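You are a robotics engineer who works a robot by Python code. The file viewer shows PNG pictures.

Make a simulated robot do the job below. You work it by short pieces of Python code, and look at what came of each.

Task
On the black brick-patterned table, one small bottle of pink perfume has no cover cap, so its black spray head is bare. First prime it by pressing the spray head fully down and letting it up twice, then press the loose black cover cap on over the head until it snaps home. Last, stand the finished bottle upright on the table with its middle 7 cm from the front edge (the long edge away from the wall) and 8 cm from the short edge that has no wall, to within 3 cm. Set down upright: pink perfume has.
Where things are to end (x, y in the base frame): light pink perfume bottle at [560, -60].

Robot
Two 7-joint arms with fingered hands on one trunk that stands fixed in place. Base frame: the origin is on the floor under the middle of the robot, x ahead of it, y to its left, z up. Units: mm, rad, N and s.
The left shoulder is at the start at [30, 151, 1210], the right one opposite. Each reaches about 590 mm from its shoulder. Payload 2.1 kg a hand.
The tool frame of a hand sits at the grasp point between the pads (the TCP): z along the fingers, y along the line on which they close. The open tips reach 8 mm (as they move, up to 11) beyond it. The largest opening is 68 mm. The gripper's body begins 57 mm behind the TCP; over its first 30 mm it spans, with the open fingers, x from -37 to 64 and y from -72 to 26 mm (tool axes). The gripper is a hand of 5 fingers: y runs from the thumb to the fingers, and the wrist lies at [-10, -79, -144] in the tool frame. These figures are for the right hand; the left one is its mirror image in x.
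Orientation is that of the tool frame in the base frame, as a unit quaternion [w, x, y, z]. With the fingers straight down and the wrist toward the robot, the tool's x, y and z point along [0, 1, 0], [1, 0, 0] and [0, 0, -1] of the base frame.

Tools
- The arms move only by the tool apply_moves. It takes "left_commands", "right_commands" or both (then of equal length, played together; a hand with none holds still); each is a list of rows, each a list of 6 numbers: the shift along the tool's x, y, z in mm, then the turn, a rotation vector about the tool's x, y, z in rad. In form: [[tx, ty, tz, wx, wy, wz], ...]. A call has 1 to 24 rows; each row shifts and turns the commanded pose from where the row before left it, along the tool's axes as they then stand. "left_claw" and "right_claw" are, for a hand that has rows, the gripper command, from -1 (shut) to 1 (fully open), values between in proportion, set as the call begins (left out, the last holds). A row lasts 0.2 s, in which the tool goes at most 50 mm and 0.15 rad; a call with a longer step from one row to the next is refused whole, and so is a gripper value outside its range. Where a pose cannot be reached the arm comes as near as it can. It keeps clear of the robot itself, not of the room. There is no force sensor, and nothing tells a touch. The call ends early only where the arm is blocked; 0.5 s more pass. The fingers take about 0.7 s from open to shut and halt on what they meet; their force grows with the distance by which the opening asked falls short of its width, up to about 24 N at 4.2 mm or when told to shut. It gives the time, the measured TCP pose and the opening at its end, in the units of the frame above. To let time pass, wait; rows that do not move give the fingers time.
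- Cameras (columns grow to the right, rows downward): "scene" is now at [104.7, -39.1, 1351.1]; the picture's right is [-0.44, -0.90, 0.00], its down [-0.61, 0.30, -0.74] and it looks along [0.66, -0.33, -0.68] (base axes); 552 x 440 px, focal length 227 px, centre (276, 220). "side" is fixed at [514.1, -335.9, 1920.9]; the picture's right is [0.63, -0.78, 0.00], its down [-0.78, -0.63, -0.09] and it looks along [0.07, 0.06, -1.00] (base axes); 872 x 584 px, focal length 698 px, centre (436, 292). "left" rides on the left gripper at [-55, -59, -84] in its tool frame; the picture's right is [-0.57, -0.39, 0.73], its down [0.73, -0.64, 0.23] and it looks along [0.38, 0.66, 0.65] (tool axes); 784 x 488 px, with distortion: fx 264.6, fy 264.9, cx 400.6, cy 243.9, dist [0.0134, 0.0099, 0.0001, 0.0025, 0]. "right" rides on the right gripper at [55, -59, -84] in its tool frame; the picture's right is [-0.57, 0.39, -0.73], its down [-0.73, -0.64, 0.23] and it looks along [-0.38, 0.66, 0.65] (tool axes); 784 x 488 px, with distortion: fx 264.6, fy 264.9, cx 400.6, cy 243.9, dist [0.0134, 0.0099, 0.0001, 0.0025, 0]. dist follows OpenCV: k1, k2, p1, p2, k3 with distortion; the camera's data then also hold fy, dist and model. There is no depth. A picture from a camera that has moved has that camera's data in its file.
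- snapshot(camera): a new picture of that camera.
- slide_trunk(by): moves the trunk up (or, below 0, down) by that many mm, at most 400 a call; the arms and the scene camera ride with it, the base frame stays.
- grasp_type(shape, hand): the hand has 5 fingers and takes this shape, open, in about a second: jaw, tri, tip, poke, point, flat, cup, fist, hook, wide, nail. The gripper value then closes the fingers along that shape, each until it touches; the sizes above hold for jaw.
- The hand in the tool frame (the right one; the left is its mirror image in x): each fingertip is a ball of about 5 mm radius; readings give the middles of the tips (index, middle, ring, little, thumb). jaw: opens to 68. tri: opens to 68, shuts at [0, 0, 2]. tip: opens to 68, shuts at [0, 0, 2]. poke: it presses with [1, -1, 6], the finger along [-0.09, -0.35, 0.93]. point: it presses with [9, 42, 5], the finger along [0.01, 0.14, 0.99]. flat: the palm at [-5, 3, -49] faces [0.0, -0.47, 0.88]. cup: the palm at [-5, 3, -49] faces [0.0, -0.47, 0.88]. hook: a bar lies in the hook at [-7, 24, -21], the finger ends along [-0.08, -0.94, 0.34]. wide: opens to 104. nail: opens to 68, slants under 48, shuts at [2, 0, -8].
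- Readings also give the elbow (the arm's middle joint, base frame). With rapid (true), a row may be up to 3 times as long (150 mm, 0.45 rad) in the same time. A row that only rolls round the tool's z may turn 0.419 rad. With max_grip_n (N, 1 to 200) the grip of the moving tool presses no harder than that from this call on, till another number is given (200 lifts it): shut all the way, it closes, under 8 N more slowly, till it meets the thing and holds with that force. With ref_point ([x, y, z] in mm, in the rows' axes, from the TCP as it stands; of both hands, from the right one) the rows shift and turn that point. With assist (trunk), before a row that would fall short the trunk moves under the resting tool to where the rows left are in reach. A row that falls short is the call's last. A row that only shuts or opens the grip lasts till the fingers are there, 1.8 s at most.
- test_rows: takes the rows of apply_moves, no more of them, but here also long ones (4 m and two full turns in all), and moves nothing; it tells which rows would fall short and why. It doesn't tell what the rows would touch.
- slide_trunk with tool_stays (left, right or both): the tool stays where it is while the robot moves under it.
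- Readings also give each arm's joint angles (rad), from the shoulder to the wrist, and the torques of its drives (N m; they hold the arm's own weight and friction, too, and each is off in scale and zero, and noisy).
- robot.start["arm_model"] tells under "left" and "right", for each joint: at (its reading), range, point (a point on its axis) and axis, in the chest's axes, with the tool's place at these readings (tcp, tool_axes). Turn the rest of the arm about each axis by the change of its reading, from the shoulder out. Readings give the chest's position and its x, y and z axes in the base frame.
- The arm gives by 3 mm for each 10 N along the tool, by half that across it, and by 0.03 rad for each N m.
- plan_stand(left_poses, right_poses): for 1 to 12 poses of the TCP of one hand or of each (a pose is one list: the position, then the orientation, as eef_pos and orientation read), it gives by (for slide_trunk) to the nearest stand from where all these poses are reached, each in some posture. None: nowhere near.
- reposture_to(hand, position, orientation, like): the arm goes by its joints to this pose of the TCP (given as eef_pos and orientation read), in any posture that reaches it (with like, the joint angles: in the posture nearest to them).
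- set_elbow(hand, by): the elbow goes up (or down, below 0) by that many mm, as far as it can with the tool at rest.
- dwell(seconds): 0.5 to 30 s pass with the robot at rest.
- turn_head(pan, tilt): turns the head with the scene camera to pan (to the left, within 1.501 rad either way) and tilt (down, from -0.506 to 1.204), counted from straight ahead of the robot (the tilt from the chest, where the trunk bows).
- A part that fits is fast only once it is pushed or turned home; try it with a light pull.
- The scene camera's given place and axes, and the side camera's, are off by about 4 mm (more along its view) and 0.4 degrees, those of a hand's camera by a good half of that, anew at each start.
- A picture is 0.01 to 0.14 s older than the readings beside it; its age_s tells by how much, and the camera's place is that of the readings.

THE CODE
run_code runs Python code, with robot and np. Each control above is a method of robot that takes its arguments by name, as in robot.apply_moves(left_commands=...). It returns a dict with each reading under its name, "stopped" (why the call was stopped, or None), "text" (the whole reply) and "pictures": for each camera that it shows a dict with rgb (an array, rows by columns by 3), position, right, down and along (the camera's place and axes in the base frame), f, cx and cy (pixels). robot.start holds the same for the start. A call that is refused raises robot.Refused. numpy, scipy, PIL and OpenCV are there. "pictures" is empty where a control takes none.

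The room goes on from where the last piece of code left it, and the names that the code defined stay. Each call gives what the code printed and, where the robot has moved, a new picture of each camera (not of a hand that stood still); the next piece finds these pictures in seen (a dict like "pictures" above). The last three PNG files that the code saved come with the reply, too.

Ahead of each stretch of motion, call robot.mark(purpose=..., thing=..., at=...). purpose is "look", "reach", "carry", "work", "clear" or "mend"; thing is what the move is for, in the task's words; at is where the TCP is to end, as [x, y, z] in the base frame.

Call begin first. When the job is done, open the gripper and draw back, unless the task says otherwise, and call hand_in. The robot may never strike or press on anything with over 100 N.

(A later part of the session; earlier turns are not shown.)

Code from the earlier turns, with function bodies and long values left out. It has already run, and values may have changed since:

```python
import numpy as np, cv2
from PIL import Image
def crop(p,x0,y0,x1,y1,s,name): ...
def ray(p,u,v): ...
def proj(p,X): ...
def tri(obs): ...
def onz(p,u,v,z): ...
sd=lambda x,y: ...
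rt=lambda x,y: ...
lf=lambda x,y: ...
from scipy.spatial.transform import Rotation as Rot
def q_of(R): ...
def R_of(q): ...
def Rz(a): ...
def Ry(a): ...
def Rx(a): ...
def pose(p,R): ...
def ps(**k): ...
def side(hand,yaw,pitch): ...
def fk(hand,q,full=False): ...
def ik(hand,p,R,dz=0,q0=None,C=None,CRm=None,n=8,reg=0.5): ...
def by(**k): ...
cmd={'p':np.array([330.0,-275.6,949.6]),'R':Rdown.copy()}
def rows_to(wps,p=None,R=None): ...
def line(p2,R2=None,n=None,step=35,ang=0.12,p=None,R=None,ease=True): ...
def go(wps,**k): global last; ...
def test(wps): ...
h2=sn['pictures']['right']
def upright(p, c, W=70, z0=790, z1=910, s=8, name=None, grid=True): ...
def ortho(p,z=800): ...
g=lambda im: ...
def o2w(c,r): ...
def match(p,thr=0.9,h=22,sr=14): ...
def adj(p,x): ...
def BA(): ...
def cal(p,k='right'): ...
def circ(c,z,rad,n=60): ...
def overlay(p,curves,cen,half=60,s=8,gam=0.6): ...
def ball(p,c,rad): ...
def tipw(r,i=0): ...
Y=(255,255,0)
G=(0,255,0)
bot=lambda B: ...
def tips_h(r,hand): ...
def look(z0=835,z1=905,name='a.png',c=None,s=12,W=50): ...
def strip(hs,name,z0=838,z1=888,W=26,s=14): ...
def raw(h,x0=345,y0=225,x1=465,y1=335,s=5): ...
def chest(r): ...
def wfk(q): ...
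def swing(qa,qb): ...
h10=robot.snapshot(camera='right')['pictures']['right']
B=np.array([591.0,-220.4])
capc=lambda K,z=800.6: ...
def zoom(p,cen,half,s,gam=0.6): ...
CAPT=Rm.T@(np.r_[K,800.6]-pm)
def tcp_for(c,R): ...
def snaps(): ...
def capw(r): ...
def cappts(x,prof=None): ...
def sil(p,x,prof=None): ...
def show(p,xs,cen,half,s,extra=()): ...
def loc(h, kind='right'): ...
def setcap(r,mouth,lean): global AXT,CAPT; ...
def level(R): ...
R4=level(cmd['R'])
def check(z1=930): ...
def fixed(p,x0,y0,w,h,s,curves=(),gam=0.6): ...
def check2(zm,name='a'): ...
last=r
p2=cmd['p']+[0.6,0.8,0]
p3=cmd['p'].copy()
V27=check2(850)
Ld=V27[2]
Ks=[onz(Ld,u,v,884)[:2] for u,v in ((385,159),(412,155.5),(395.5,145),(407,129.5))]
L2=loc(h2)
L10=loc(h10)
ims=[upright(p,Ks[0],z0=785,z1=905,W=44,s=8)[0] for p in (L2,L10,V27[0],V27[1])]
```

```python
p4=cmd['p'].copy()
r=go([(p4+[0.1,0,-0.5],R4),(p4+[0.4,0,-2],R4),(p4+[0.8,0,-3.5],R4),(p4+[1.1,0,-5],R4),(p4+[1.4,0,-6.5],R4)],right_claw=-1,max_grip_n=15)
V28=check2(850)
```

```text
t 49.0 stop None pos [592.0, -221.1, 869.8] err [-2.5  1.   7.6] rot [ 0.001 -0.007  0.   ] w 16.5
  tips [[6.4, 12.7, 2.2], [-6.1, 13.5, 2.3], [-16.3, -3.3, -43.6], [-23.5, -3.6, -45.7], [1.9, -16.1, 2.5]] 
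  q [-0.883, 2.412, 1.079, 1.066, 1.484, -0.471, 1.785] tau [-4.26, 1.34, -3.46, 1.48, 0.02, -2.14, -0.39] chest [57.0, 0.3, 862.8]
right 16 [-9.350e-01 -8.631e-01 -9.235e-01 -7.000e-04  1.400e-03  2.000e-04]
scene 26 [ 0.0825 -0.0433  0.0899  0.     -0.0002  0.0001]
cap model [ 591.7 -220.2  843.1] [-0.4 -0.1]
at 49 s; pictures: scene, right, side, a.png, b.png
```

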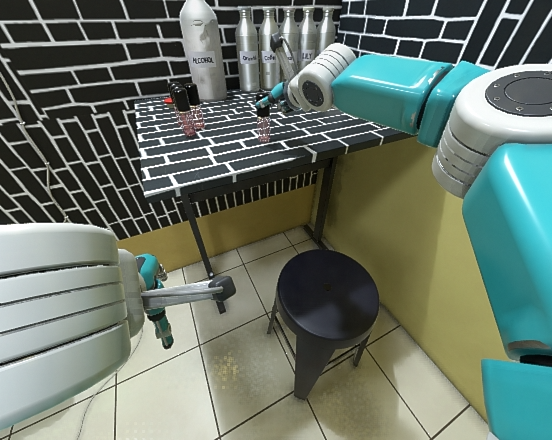

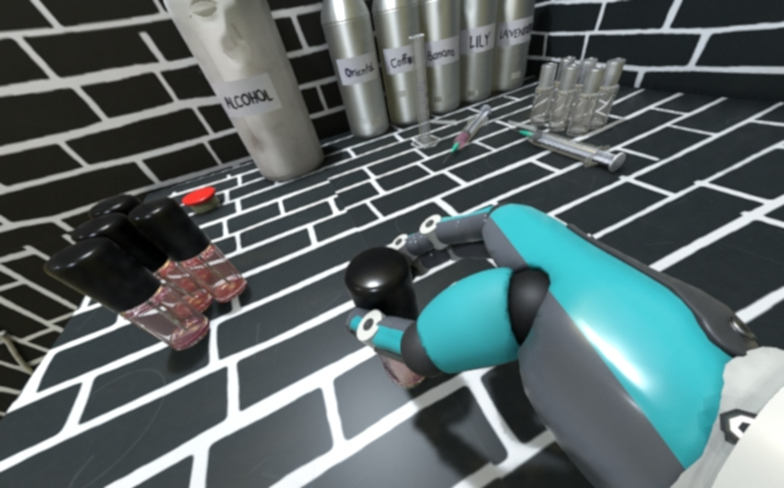

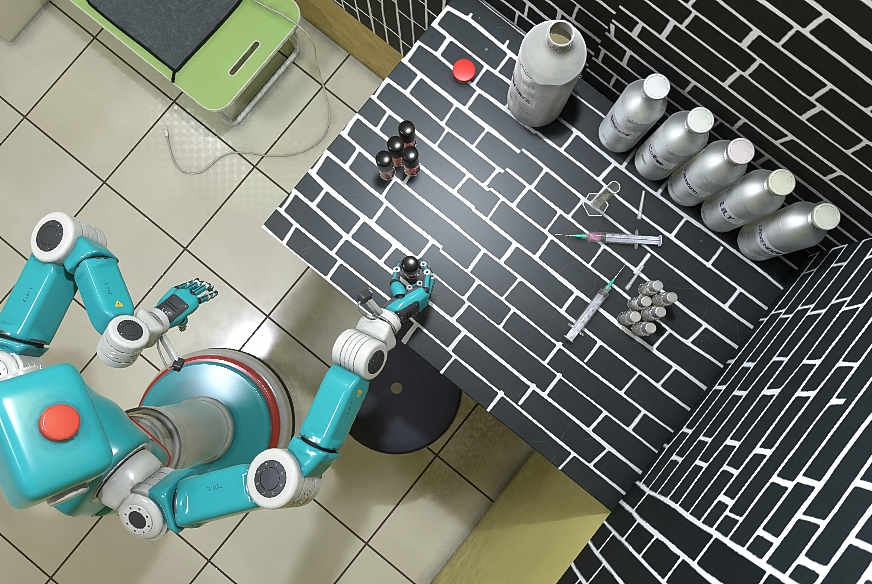

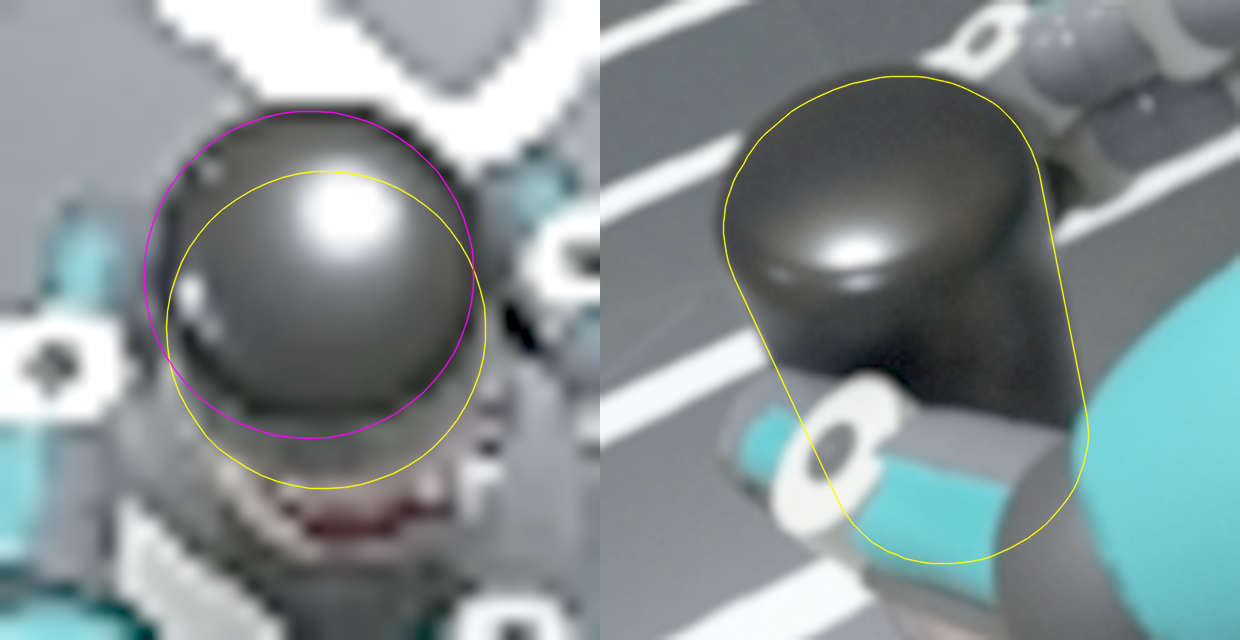

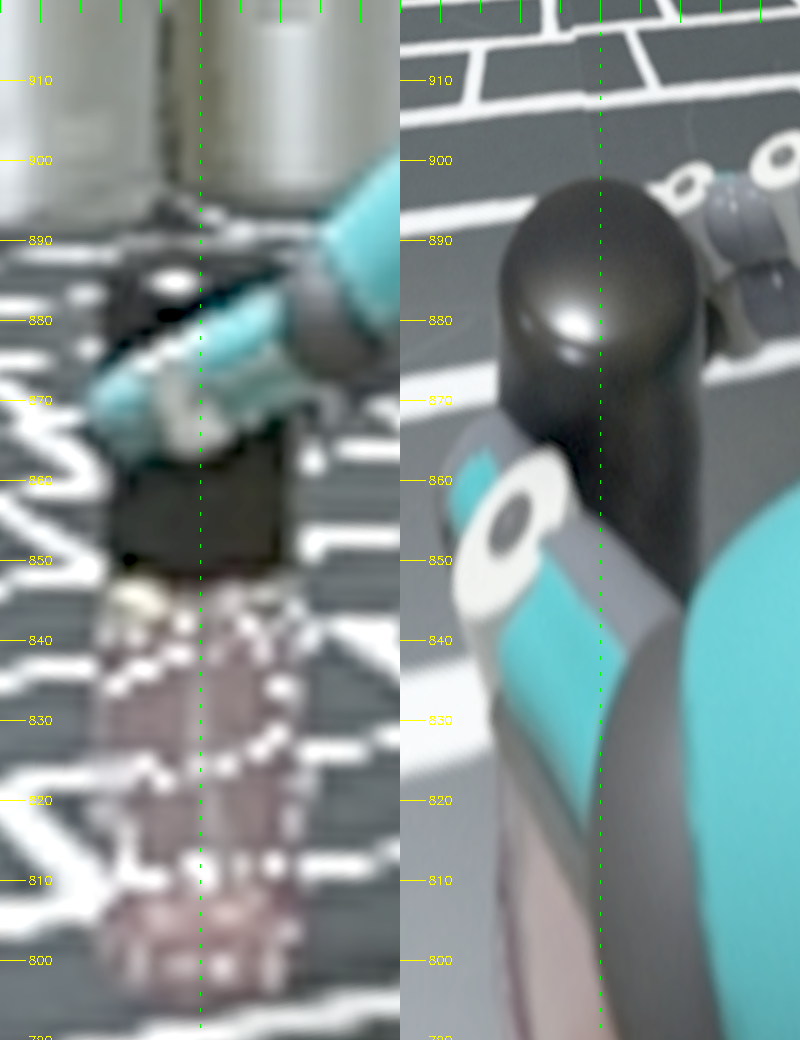

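```python
p5=cmd['p'].copy()
r=go([(p5+[0.1,0,-1],R4),(p5+[0.3,-0.1,-2.5],R4),(p5+[0.5,-0.2,-4],R4),(p5+[0.6,-0.3,-5],R4)],right_claw=-1,max_grip_n=20)
V29=check2(850)
Image.fromarray(np.hstack([upright(v[0],B,z0=865,z1=910,W=36,s=12)[0] for v in (V27,V28,V29)])).save('c.png')
```

```text
t 50.0 stop None pos [593.2, -222.9, 865.3] err [-1.9 -0.5  8.1] rot [-0.002 -0.014  0.006] w 17.3
  tips [[2.3, 12.3, 1.7], [-6.4, 12.1, 1.9], [-16.3, -3.3, -43.6], [-23.5, -3.6, -45.7], [6.4, -16.0, 1.5]] 
  q [-0.897, 2.414, 1.077, 1.056, 1.482, -0.454, 1.778] tau [-5.49, 1.34, -3.79, 1.61, 0.29, -2.53, -0.36] chest [56.5, 0.3, 862.8]
right 17 [-5.283e-01  9.404e-01 -5.624e-01  8.000e-04  1.000e-04 -3.000e-04]
scene 26 [ 0.1221 -0.0368  0.0339  0.     -0.0002  0.0002]
cap model [ 593.1 -222.1  838.6] [-0.8  0.1]
at 50 s; pictures: scene, right, side, a.png, b.png, c.png
```

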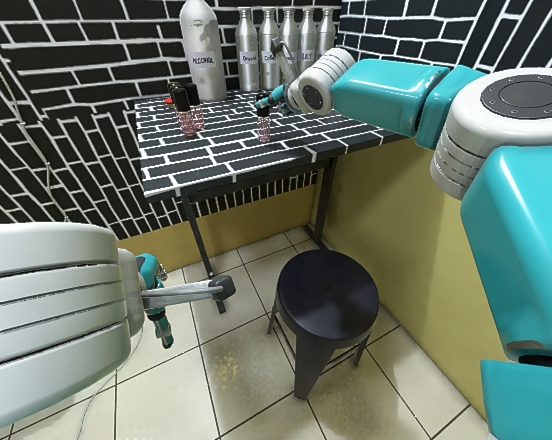

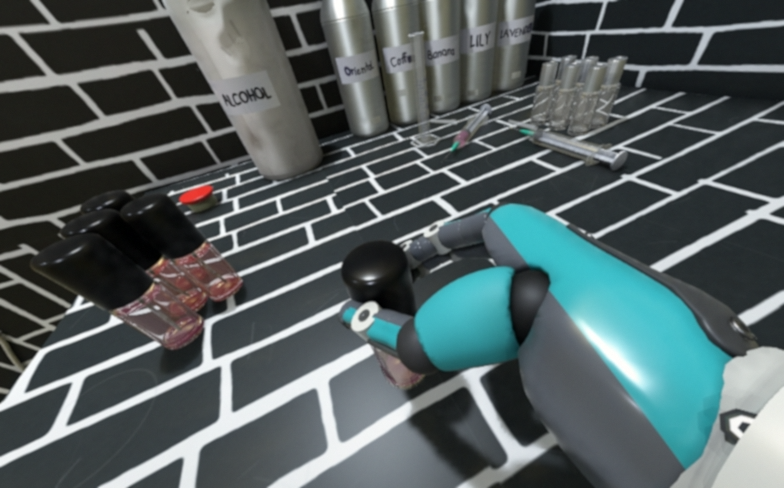

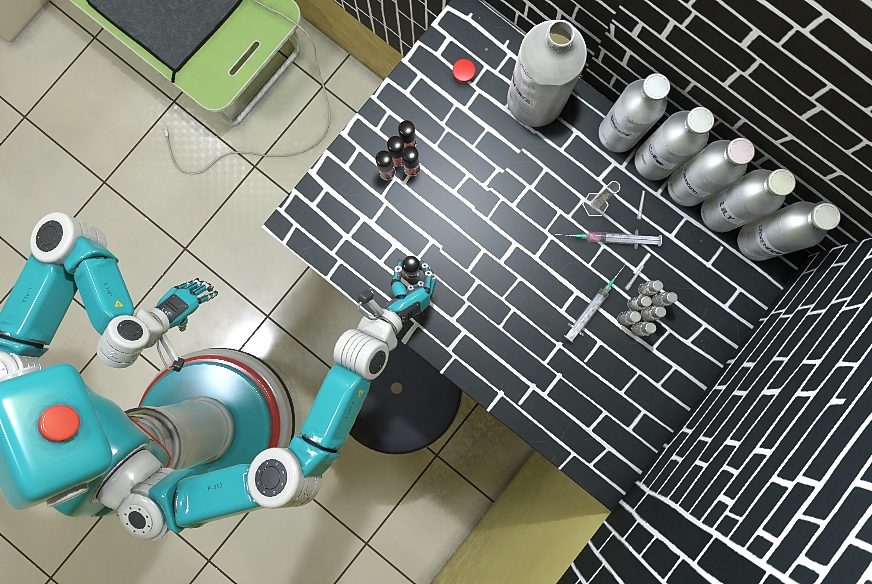

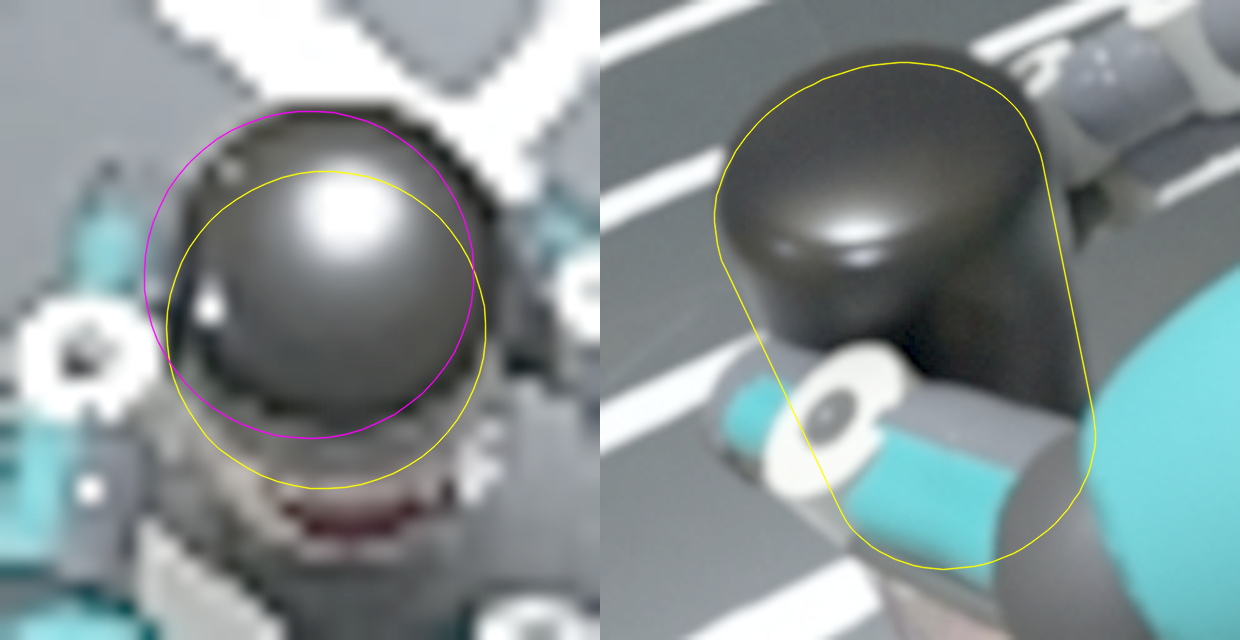

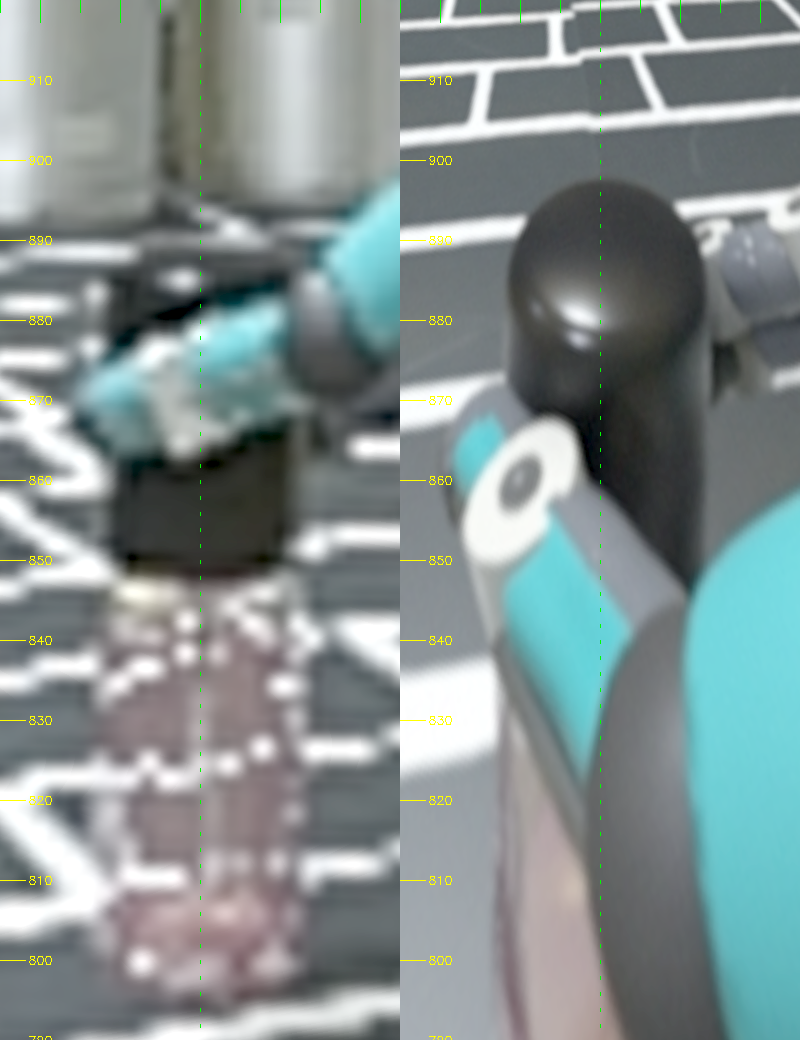

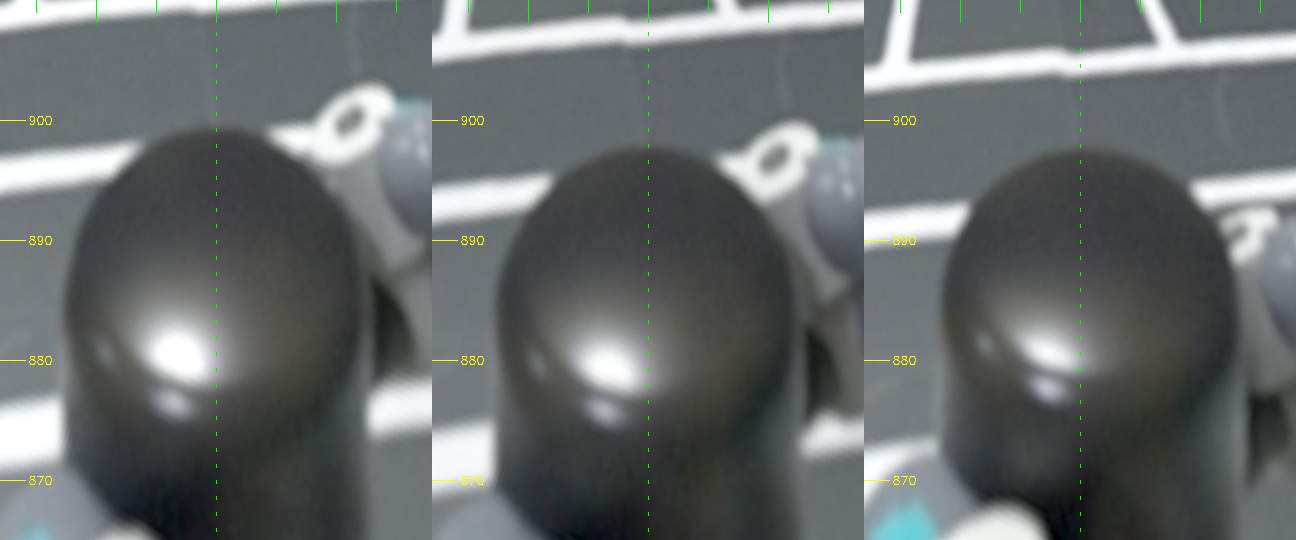

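```python
p6=cmd['p'].copy()
r=go([(p6+[-0.7,0.3,1.5],R4),(p6+[-1.4,0.6,3],R4),(p6+[-1.8,0.7,4],R4)],right_claw=-1,max_grip_n=5)
V30=check2(850)
```

```text
t 51.1 stop None pos [591.2, -223.4, 863.7] err [-2.1 -1.7  2.5] rot [-0.    -0.003  0.   ] w 19.2
  tips [[4.9, 11.6, 2.4], [-5.3, 13.3, 2.9], [-16.3, -3.3, -43.6], [-23.5, -3.6, -45.7], [7.5, -16.6, 2.0]] 
  q [-0.881, 2.407, 1.07, 1.079, 1.468, -0.468, 1.803] tau [0.95, 1.56, 0.21, -0.25, 0.01, -0.84, -0.19] chest [58.1, -0.7, 862.2]
right 17 [-5.077e-01 -4.339e-01  3.753e-01  1.100e-03 -1.000e-04 -2.000e-04]
scene 26 [ 0.02    0.1161 -0.1811  0.0002  0.0003  0.0002]
cap model [ 590.8 -222.5  837. ] [-0.2  0. ]
at 51 s; pictures: scene, side, a.png, b.png
```

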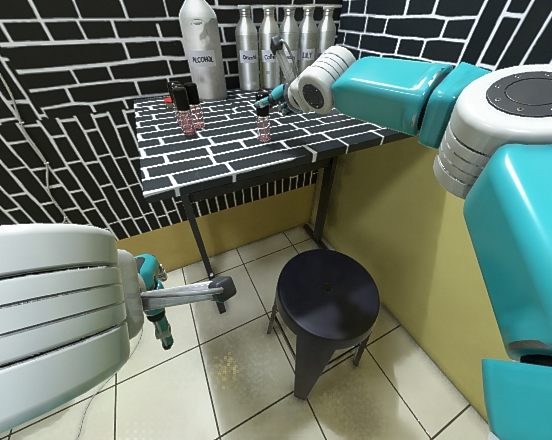

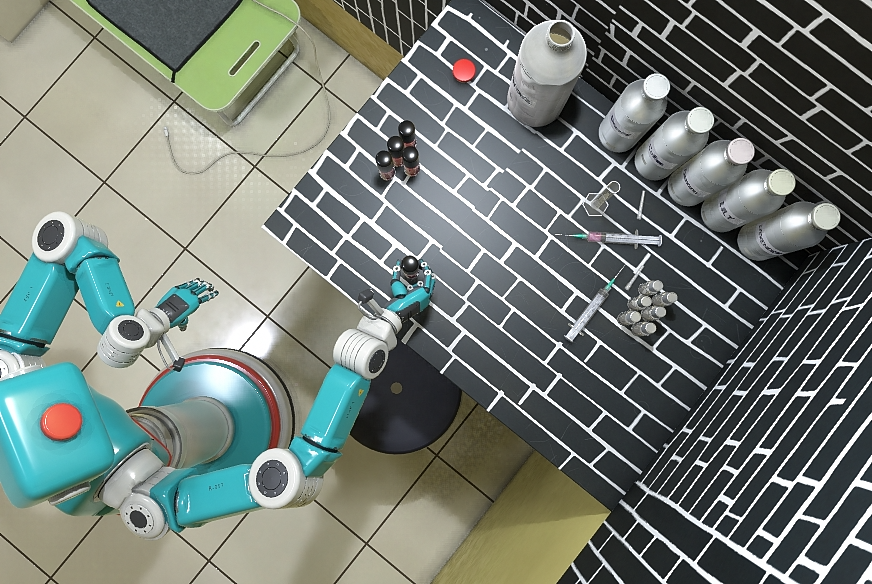

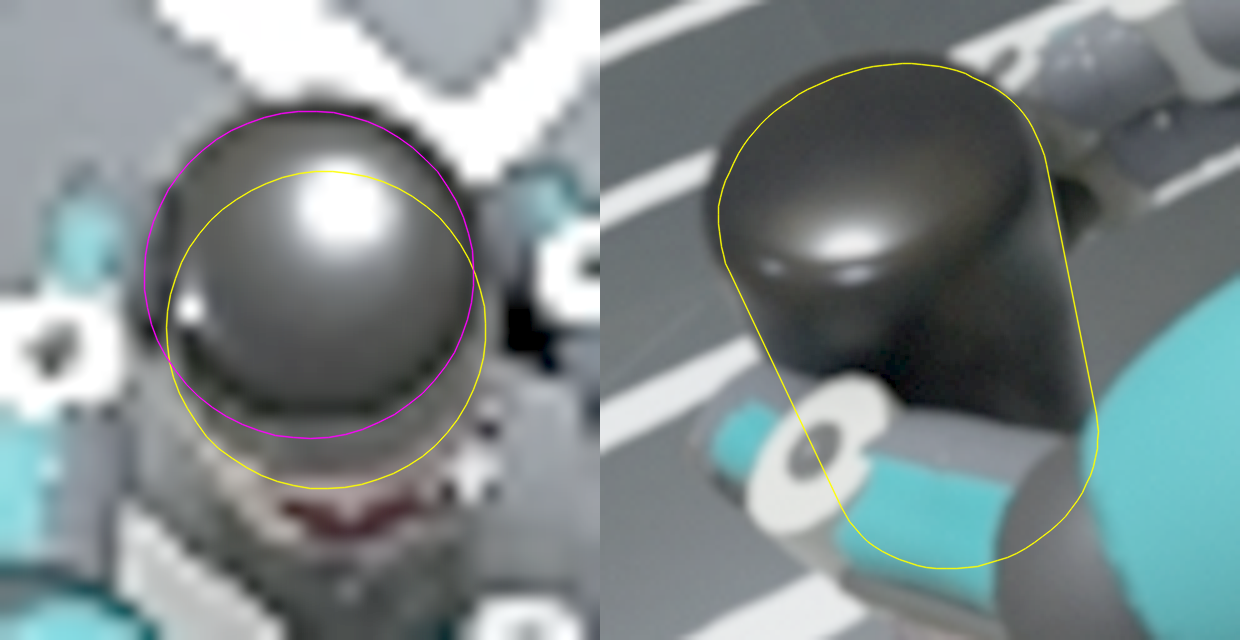

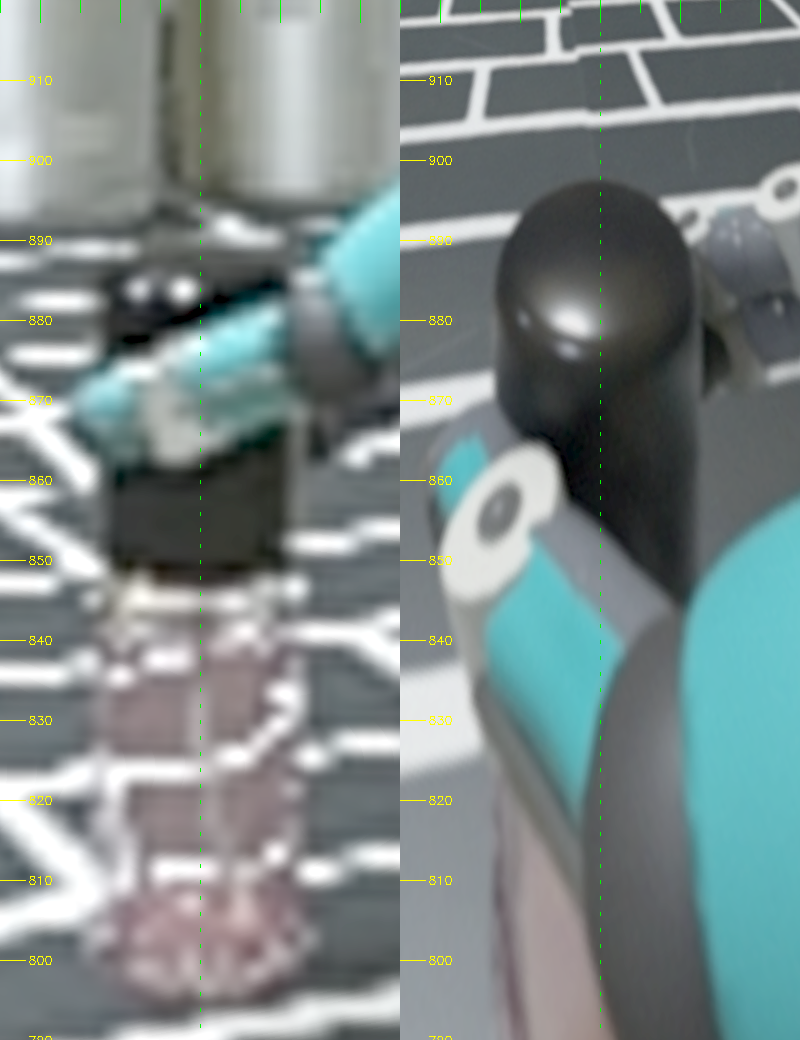

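```python
robot.mark(purpose="mend",thing="pink perfume bottle",at=[592,-221,872])
p7=cmd['p'].copy()
pr=np.array([591.3,-221.4,871.5])
r=go([(p7,R4),(p7,R4),(p7,R4),(p7+(pr-p7)*0.4,R4),(p7+(pr-p7)*0.8,R4),(pr,R4)],right_claw=0.1)
V31=check2(850)
Image.fromarray(np.hstack([upright(V31[1],B,z0=785,z1=905,W=44,s=8)[0],upright(V31[1],Ks[0]+[-0.3,1.2],z0=785,z1=905,W=44,s=8)[0]])).save('c.png')
```

```text
t 53.4 stop None pos [592.2, -222.4, 870.3] err [ 0.9 -1.  -1.2] rot [-0.     0.005 -0.   ] w 38.0
  tips [[5.2, 23.0, 2.0], [-3.9, 24.1, 3.7], [-15.5, -4.1, -36.7], [-23.6, -4.5, -40.3], [0.2, -23.4, 2.2]] 
  q [-0.86, 2.407, 1.077, 1.08, 1.494, -0.497, 1.778] tau [5.19, 1.27, 2.44, -1.21, -0.15, 0.23, -0.01] chest [61.2, -1.3, 862.1]
right 15 [-6.550e-02 -2.575e-01  5.220e-02  1.200e-03 -4.000e-04  1.000e-04]
scene 27 [ 3.890e-02  1.077e-01 -1.940e-01  2.000e-04  1.000e-04  2.000e-04]
cap model [ 591.6 -221.5  843.6] [0.3 0. ]
at 53 s; pictures: scene, right, side, a.png, b.png, c.png
```

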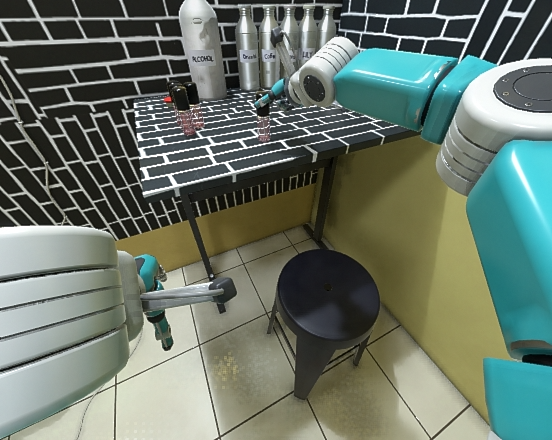

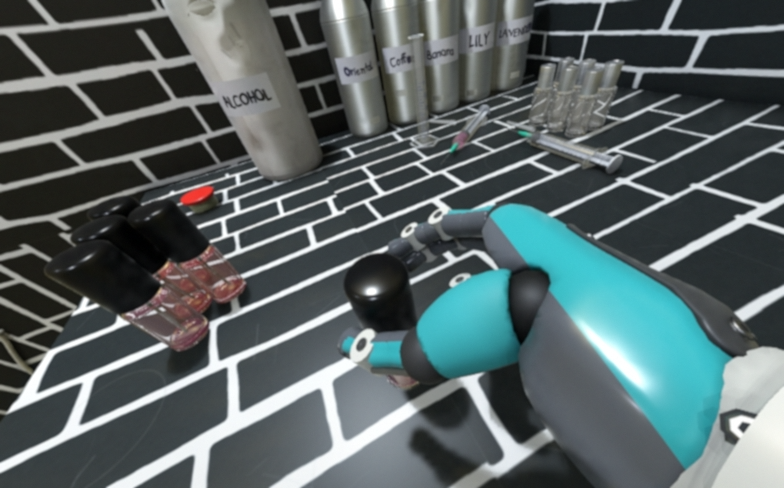

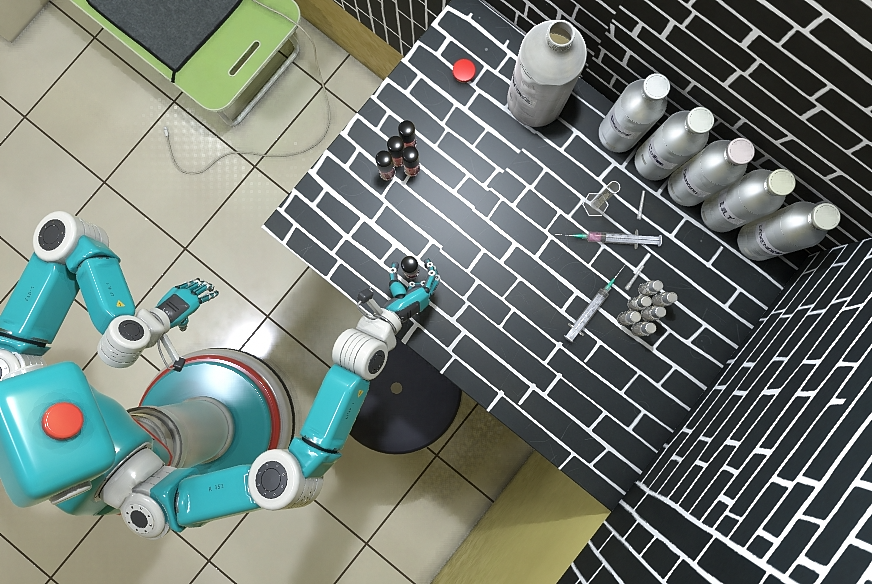

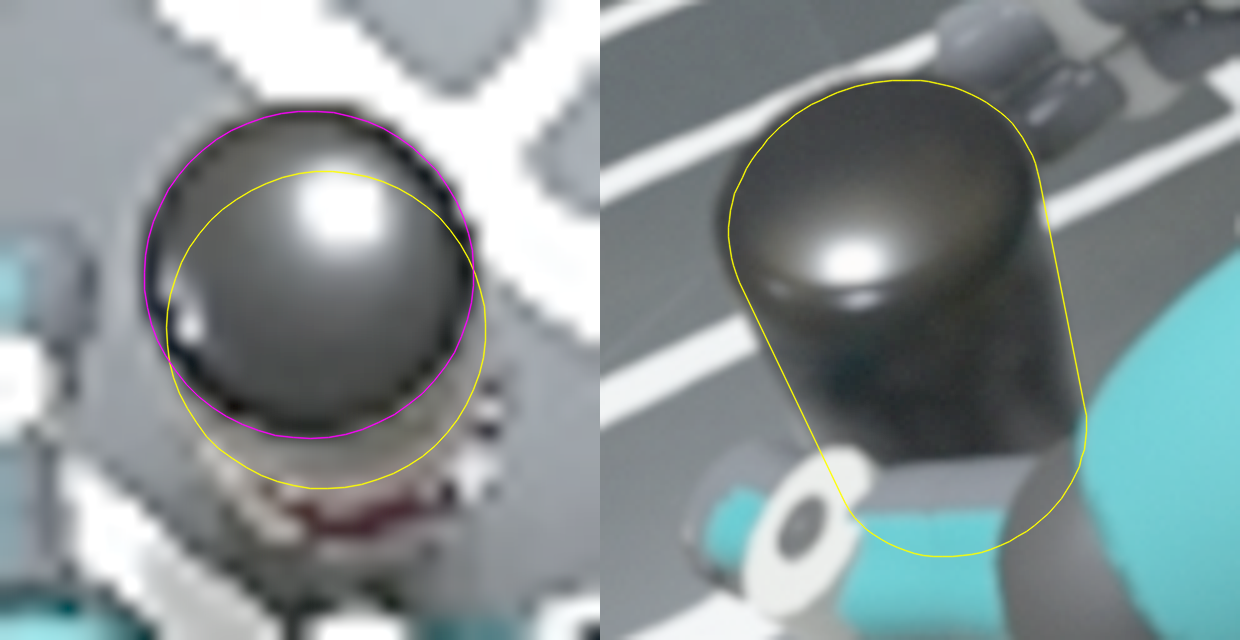

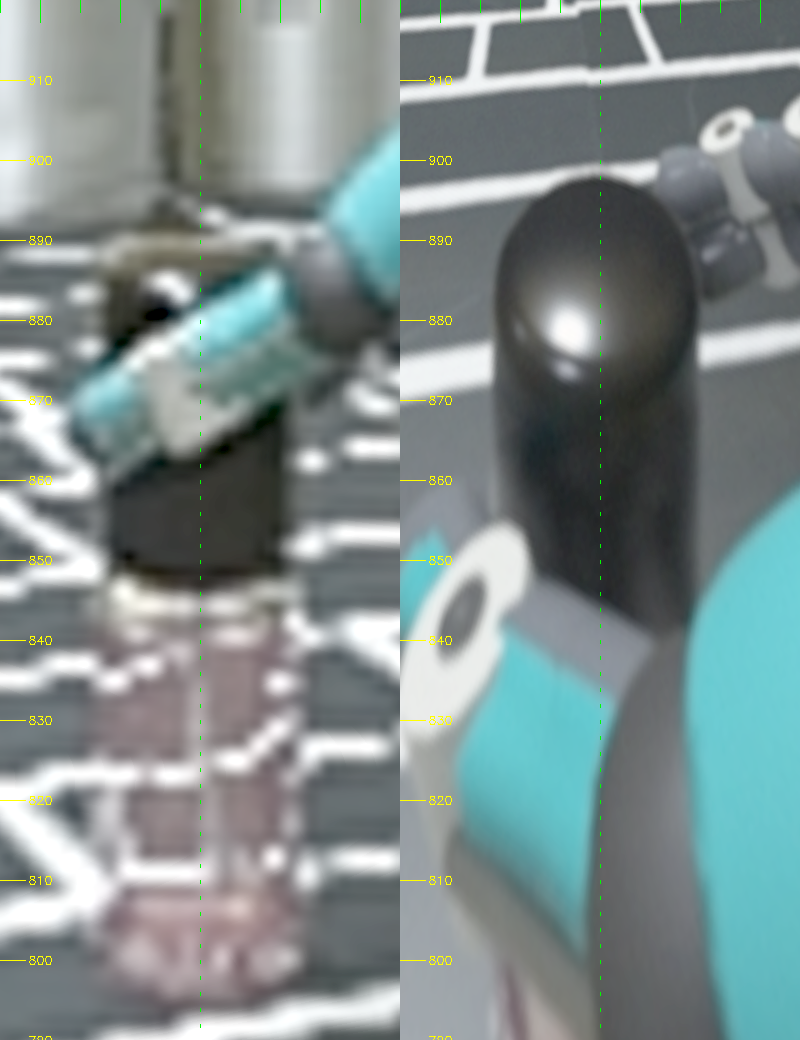

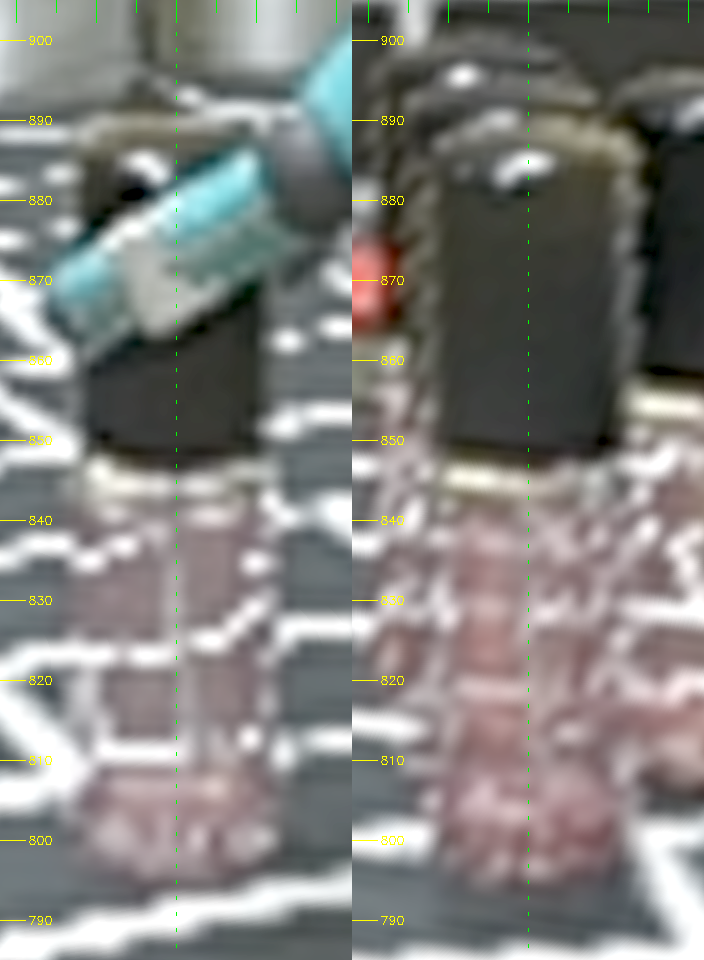

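```python
robot.mark(purpose="carry",thing="pink perfume bottle",at=[560,-61,871])
r=go([(pr,R4)],right_claw=-1,max_grip_n=5)
rg=r;hg=robot.snapshot(camera='right')['pictures']['right']
r=go([(pr+[0,0,2],R4),(pr+[0,0,6],R4),(pr+[0,0,11],R4)])
V32=check2(861)
Image.fromarray(np.hstack([raw(h,325,225,445,405,5) for h in (hg,V32[0])])).save('c.png')
```

```text
t 54.9 stop None pos [592.1, -222.3, 870.4] err [ 0.8 -0.9 -1.1] rot [ 0.001  0.002 -0.   ] w 18.5
  tips [[6.5, 12.7, 3.0], [-5.2, 14.5, 3.1], [-17.6, -4.0, -38.7], [-24.1, -4.5, -43.1], [-0.2, -16.0, 2.2]] 
  q [-0.86, 2.407, 1.079, 1.079, 1.492, -0.496, 1.778] tau [4.59, 1.11, 2.15, -1.14, -0.18, 0.17, 0.0] chest [61.1, -1.2, 862.1]
t 56.0 stop None pos [591.0, -221.9, 881.4] err [-0.3 -0.5 -1.1] rot [0.004 0.004 0.002] w 18.4
  tips [[6.5, 12.7, 3.0], [-5.2, 14.5, 3.1], [-16.4, -3.1, -42.3], [-23.9, -3.9, -45.4], [-0.2, -16.0, 2.2]] 
  q [-0.841, 2.41, 1.091, 1.066, 1.525, -0.524, 1.742] tau [5.38, 0.68, 2.21, -1.02, -0.27, 0.26, 0.05] chest [61.3, -1.4, 862.1]
right 16 [-1.0262e+00  6.3200e-02 -4.2420e-01  1.2000e-03  7.0000e-04  8.0000e-04]
scene 27 [ 0.0722  0.1441 -0.194   0.0002  0.0002  0.0002]
cap model [ 590.4 -220.9  854.7] [ 0.2 -0.2]
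at 56 s; pictures: scene, right, side, a.png, b.png, c.png
```

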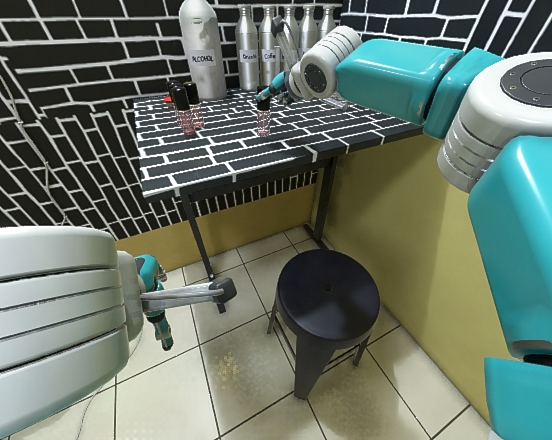

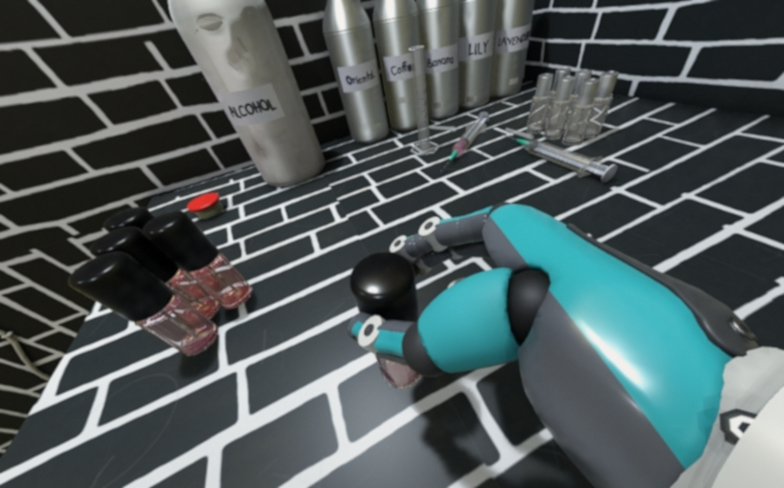

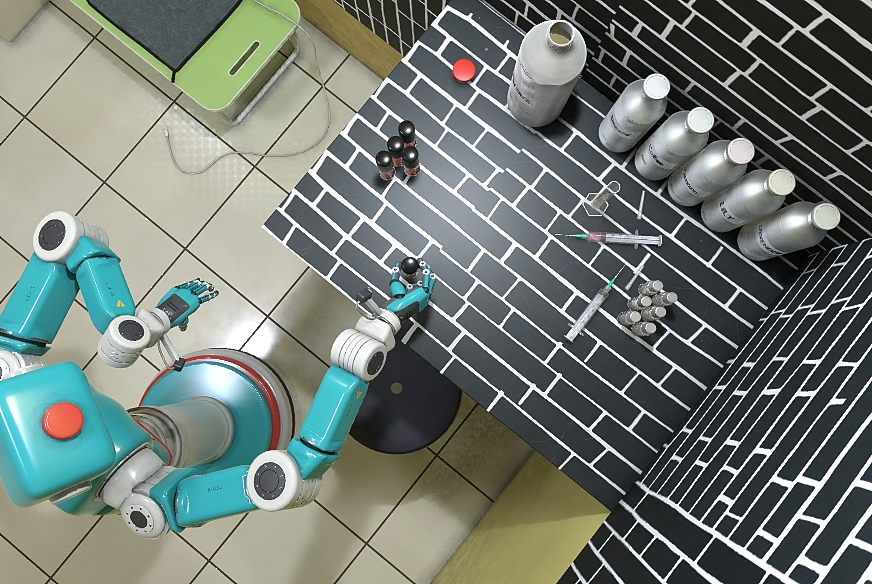

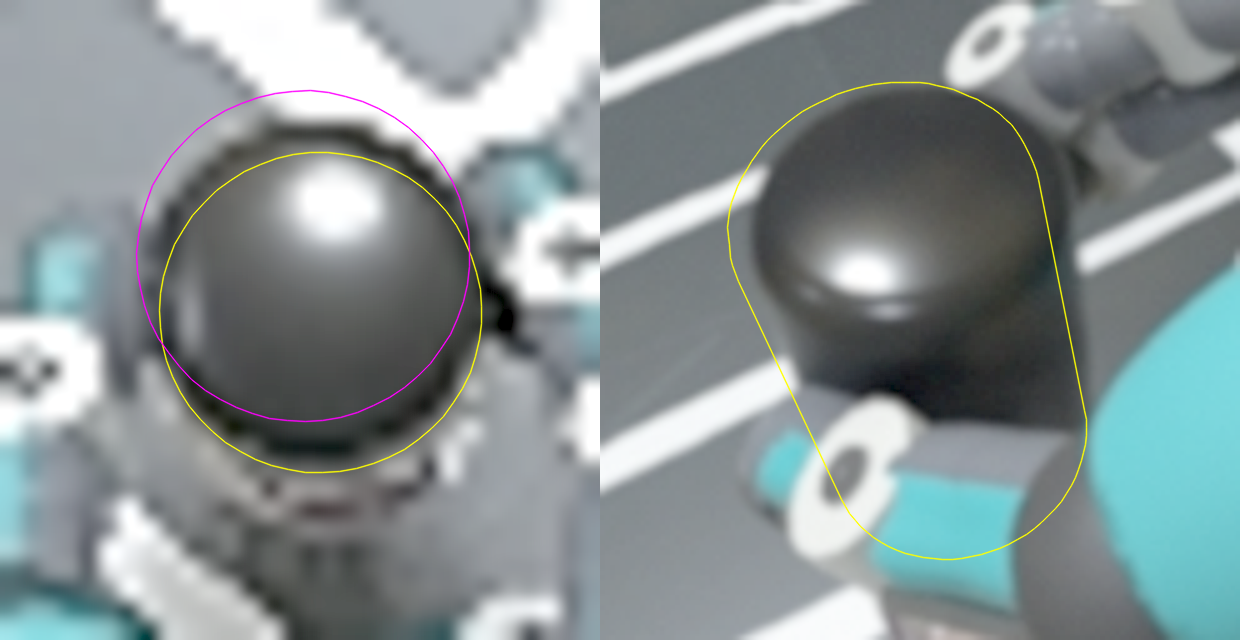

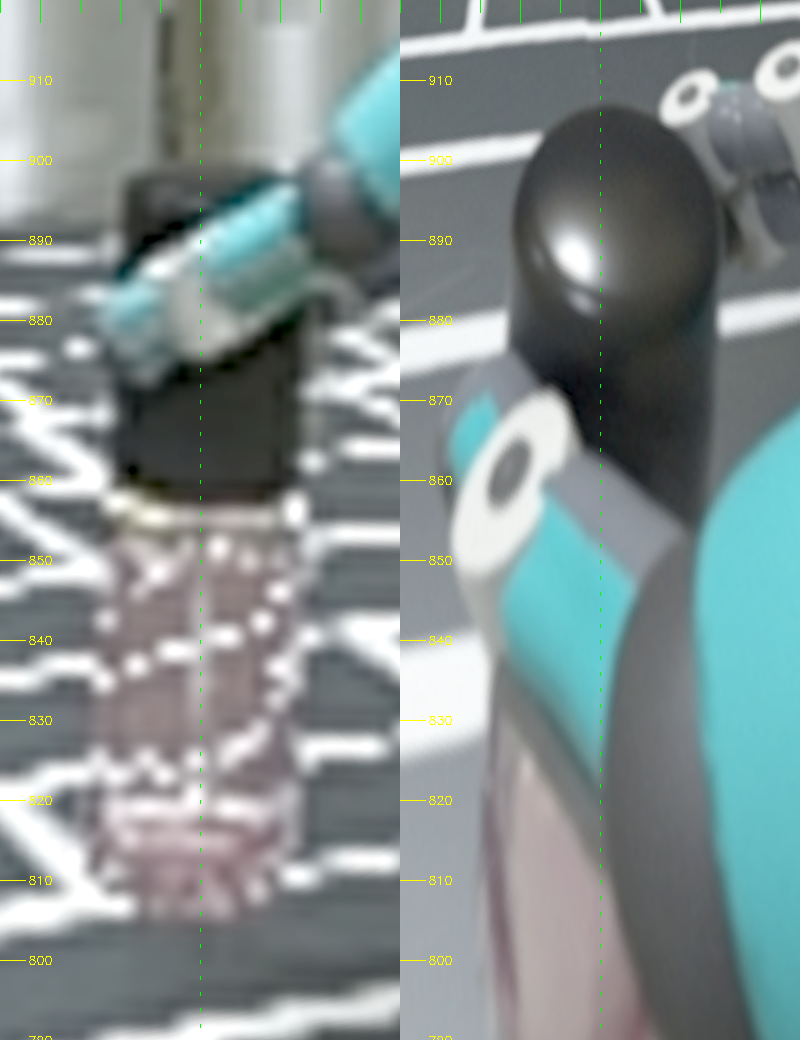

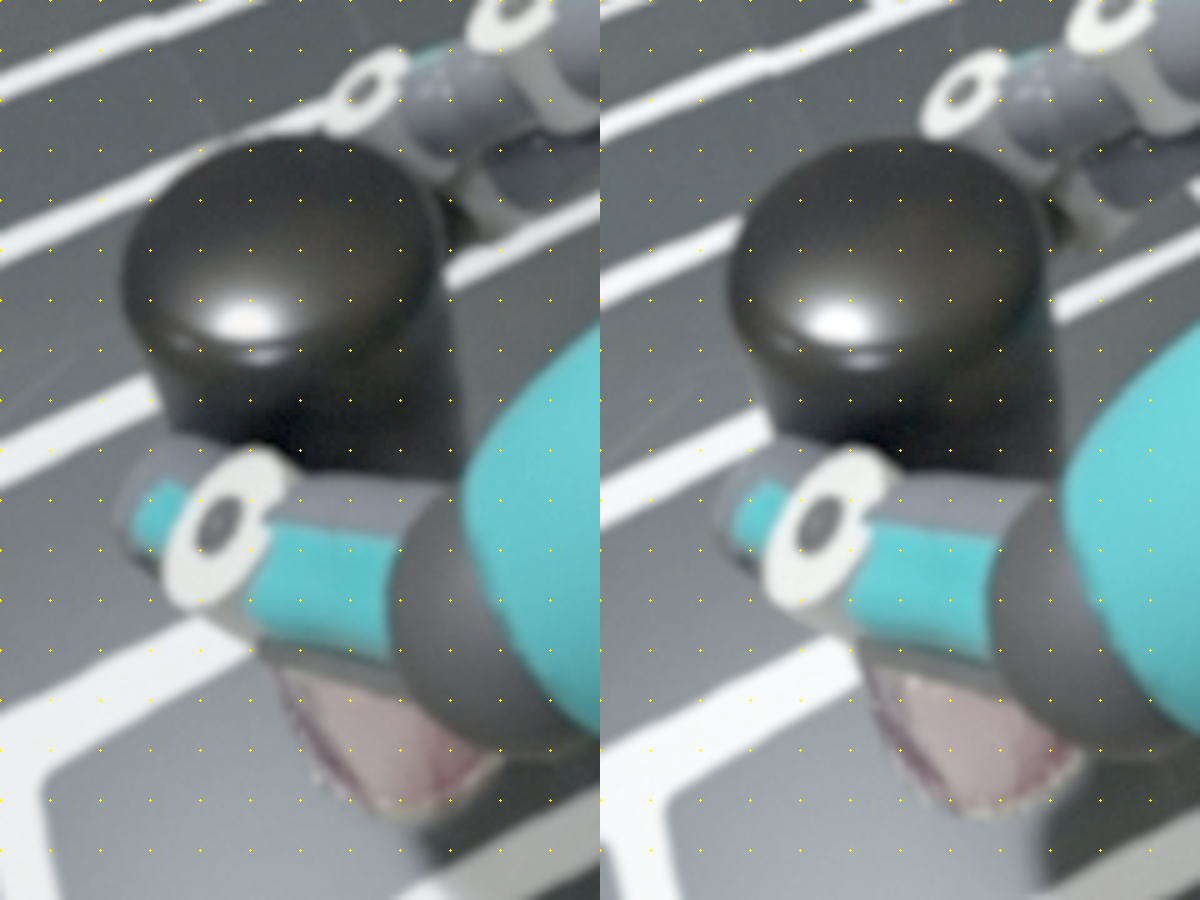

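```python
setcap(last,[592.0,-219.6,811.3],(-1.6,-1.8))   # now the bottle's foot
GO=np.array([562.,-62.])
R5=level(Rz(18)@R4)
w=[];c0=cmd['p']+cmd['R']@CAPT;rv=Rot.from_matrix(R4.T@R5).as_rotvec()
for s,z in ((0.06,816),(0.2,820),(0.4,822),(0.6,822),(0.8,820),(0.94,815),(1.0,809),(1.0,806)):
    R_=R4@Rot.from_rotvec(rv*min(1,s*1.1)).as_matrix();w.append((tcp_for(np.r_[c0[:2]+(GO-c0[:2])*s,z],R_),R_))
end=tcp_for(np.r_[GO,799],R5)
t=robot.test_rows(right_commands=rows_to(w+[(end,R5),(end-R5[:,2]*40,R5),(end-R5[:,2]*80,R5)])[0])['text'];print(t)
if t.startswith('every'):
    r=go(w);print(capw(r))
    h,s_,d_=snaps();Lh=loc(h);Ls=loc(s_,'scene');Ld=cal(d_,'side')
    Image.fromarray(np.hstack([upright(Ls,GO,z0=780,z1=910,W=50,s=8)[0],upright(Lh,GO,z0=780,z1=910,W=50,s=8)[0]])).save('a.png')
    Image.fromarray(overlay(Ld,[(circ(GO,806,13),G),(circ(GO,890,12.4),Y)],np.r_[GO,850],half=26,s=14)).save('b.png')
```

```text
right hand would fall short: row 6, 7 (row 6: joint 2 at its end (1 is at the shoulder); short by 6.0 mm and 0.017 rad; another posture of the arm reaches the last pose; with assist the robot looks for a place from which the rows are in reach)
right fingertips at the last pose, as now bent (base frame): [[545.0, -123.0, 914.0], [543.0, -130.0, 904.0], [506.0, -159.0, 920.0], [501.0, -165.0, 915.0], [517.0, -112.0, 911.0]]
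at 56 s; pictures: scene, side
```

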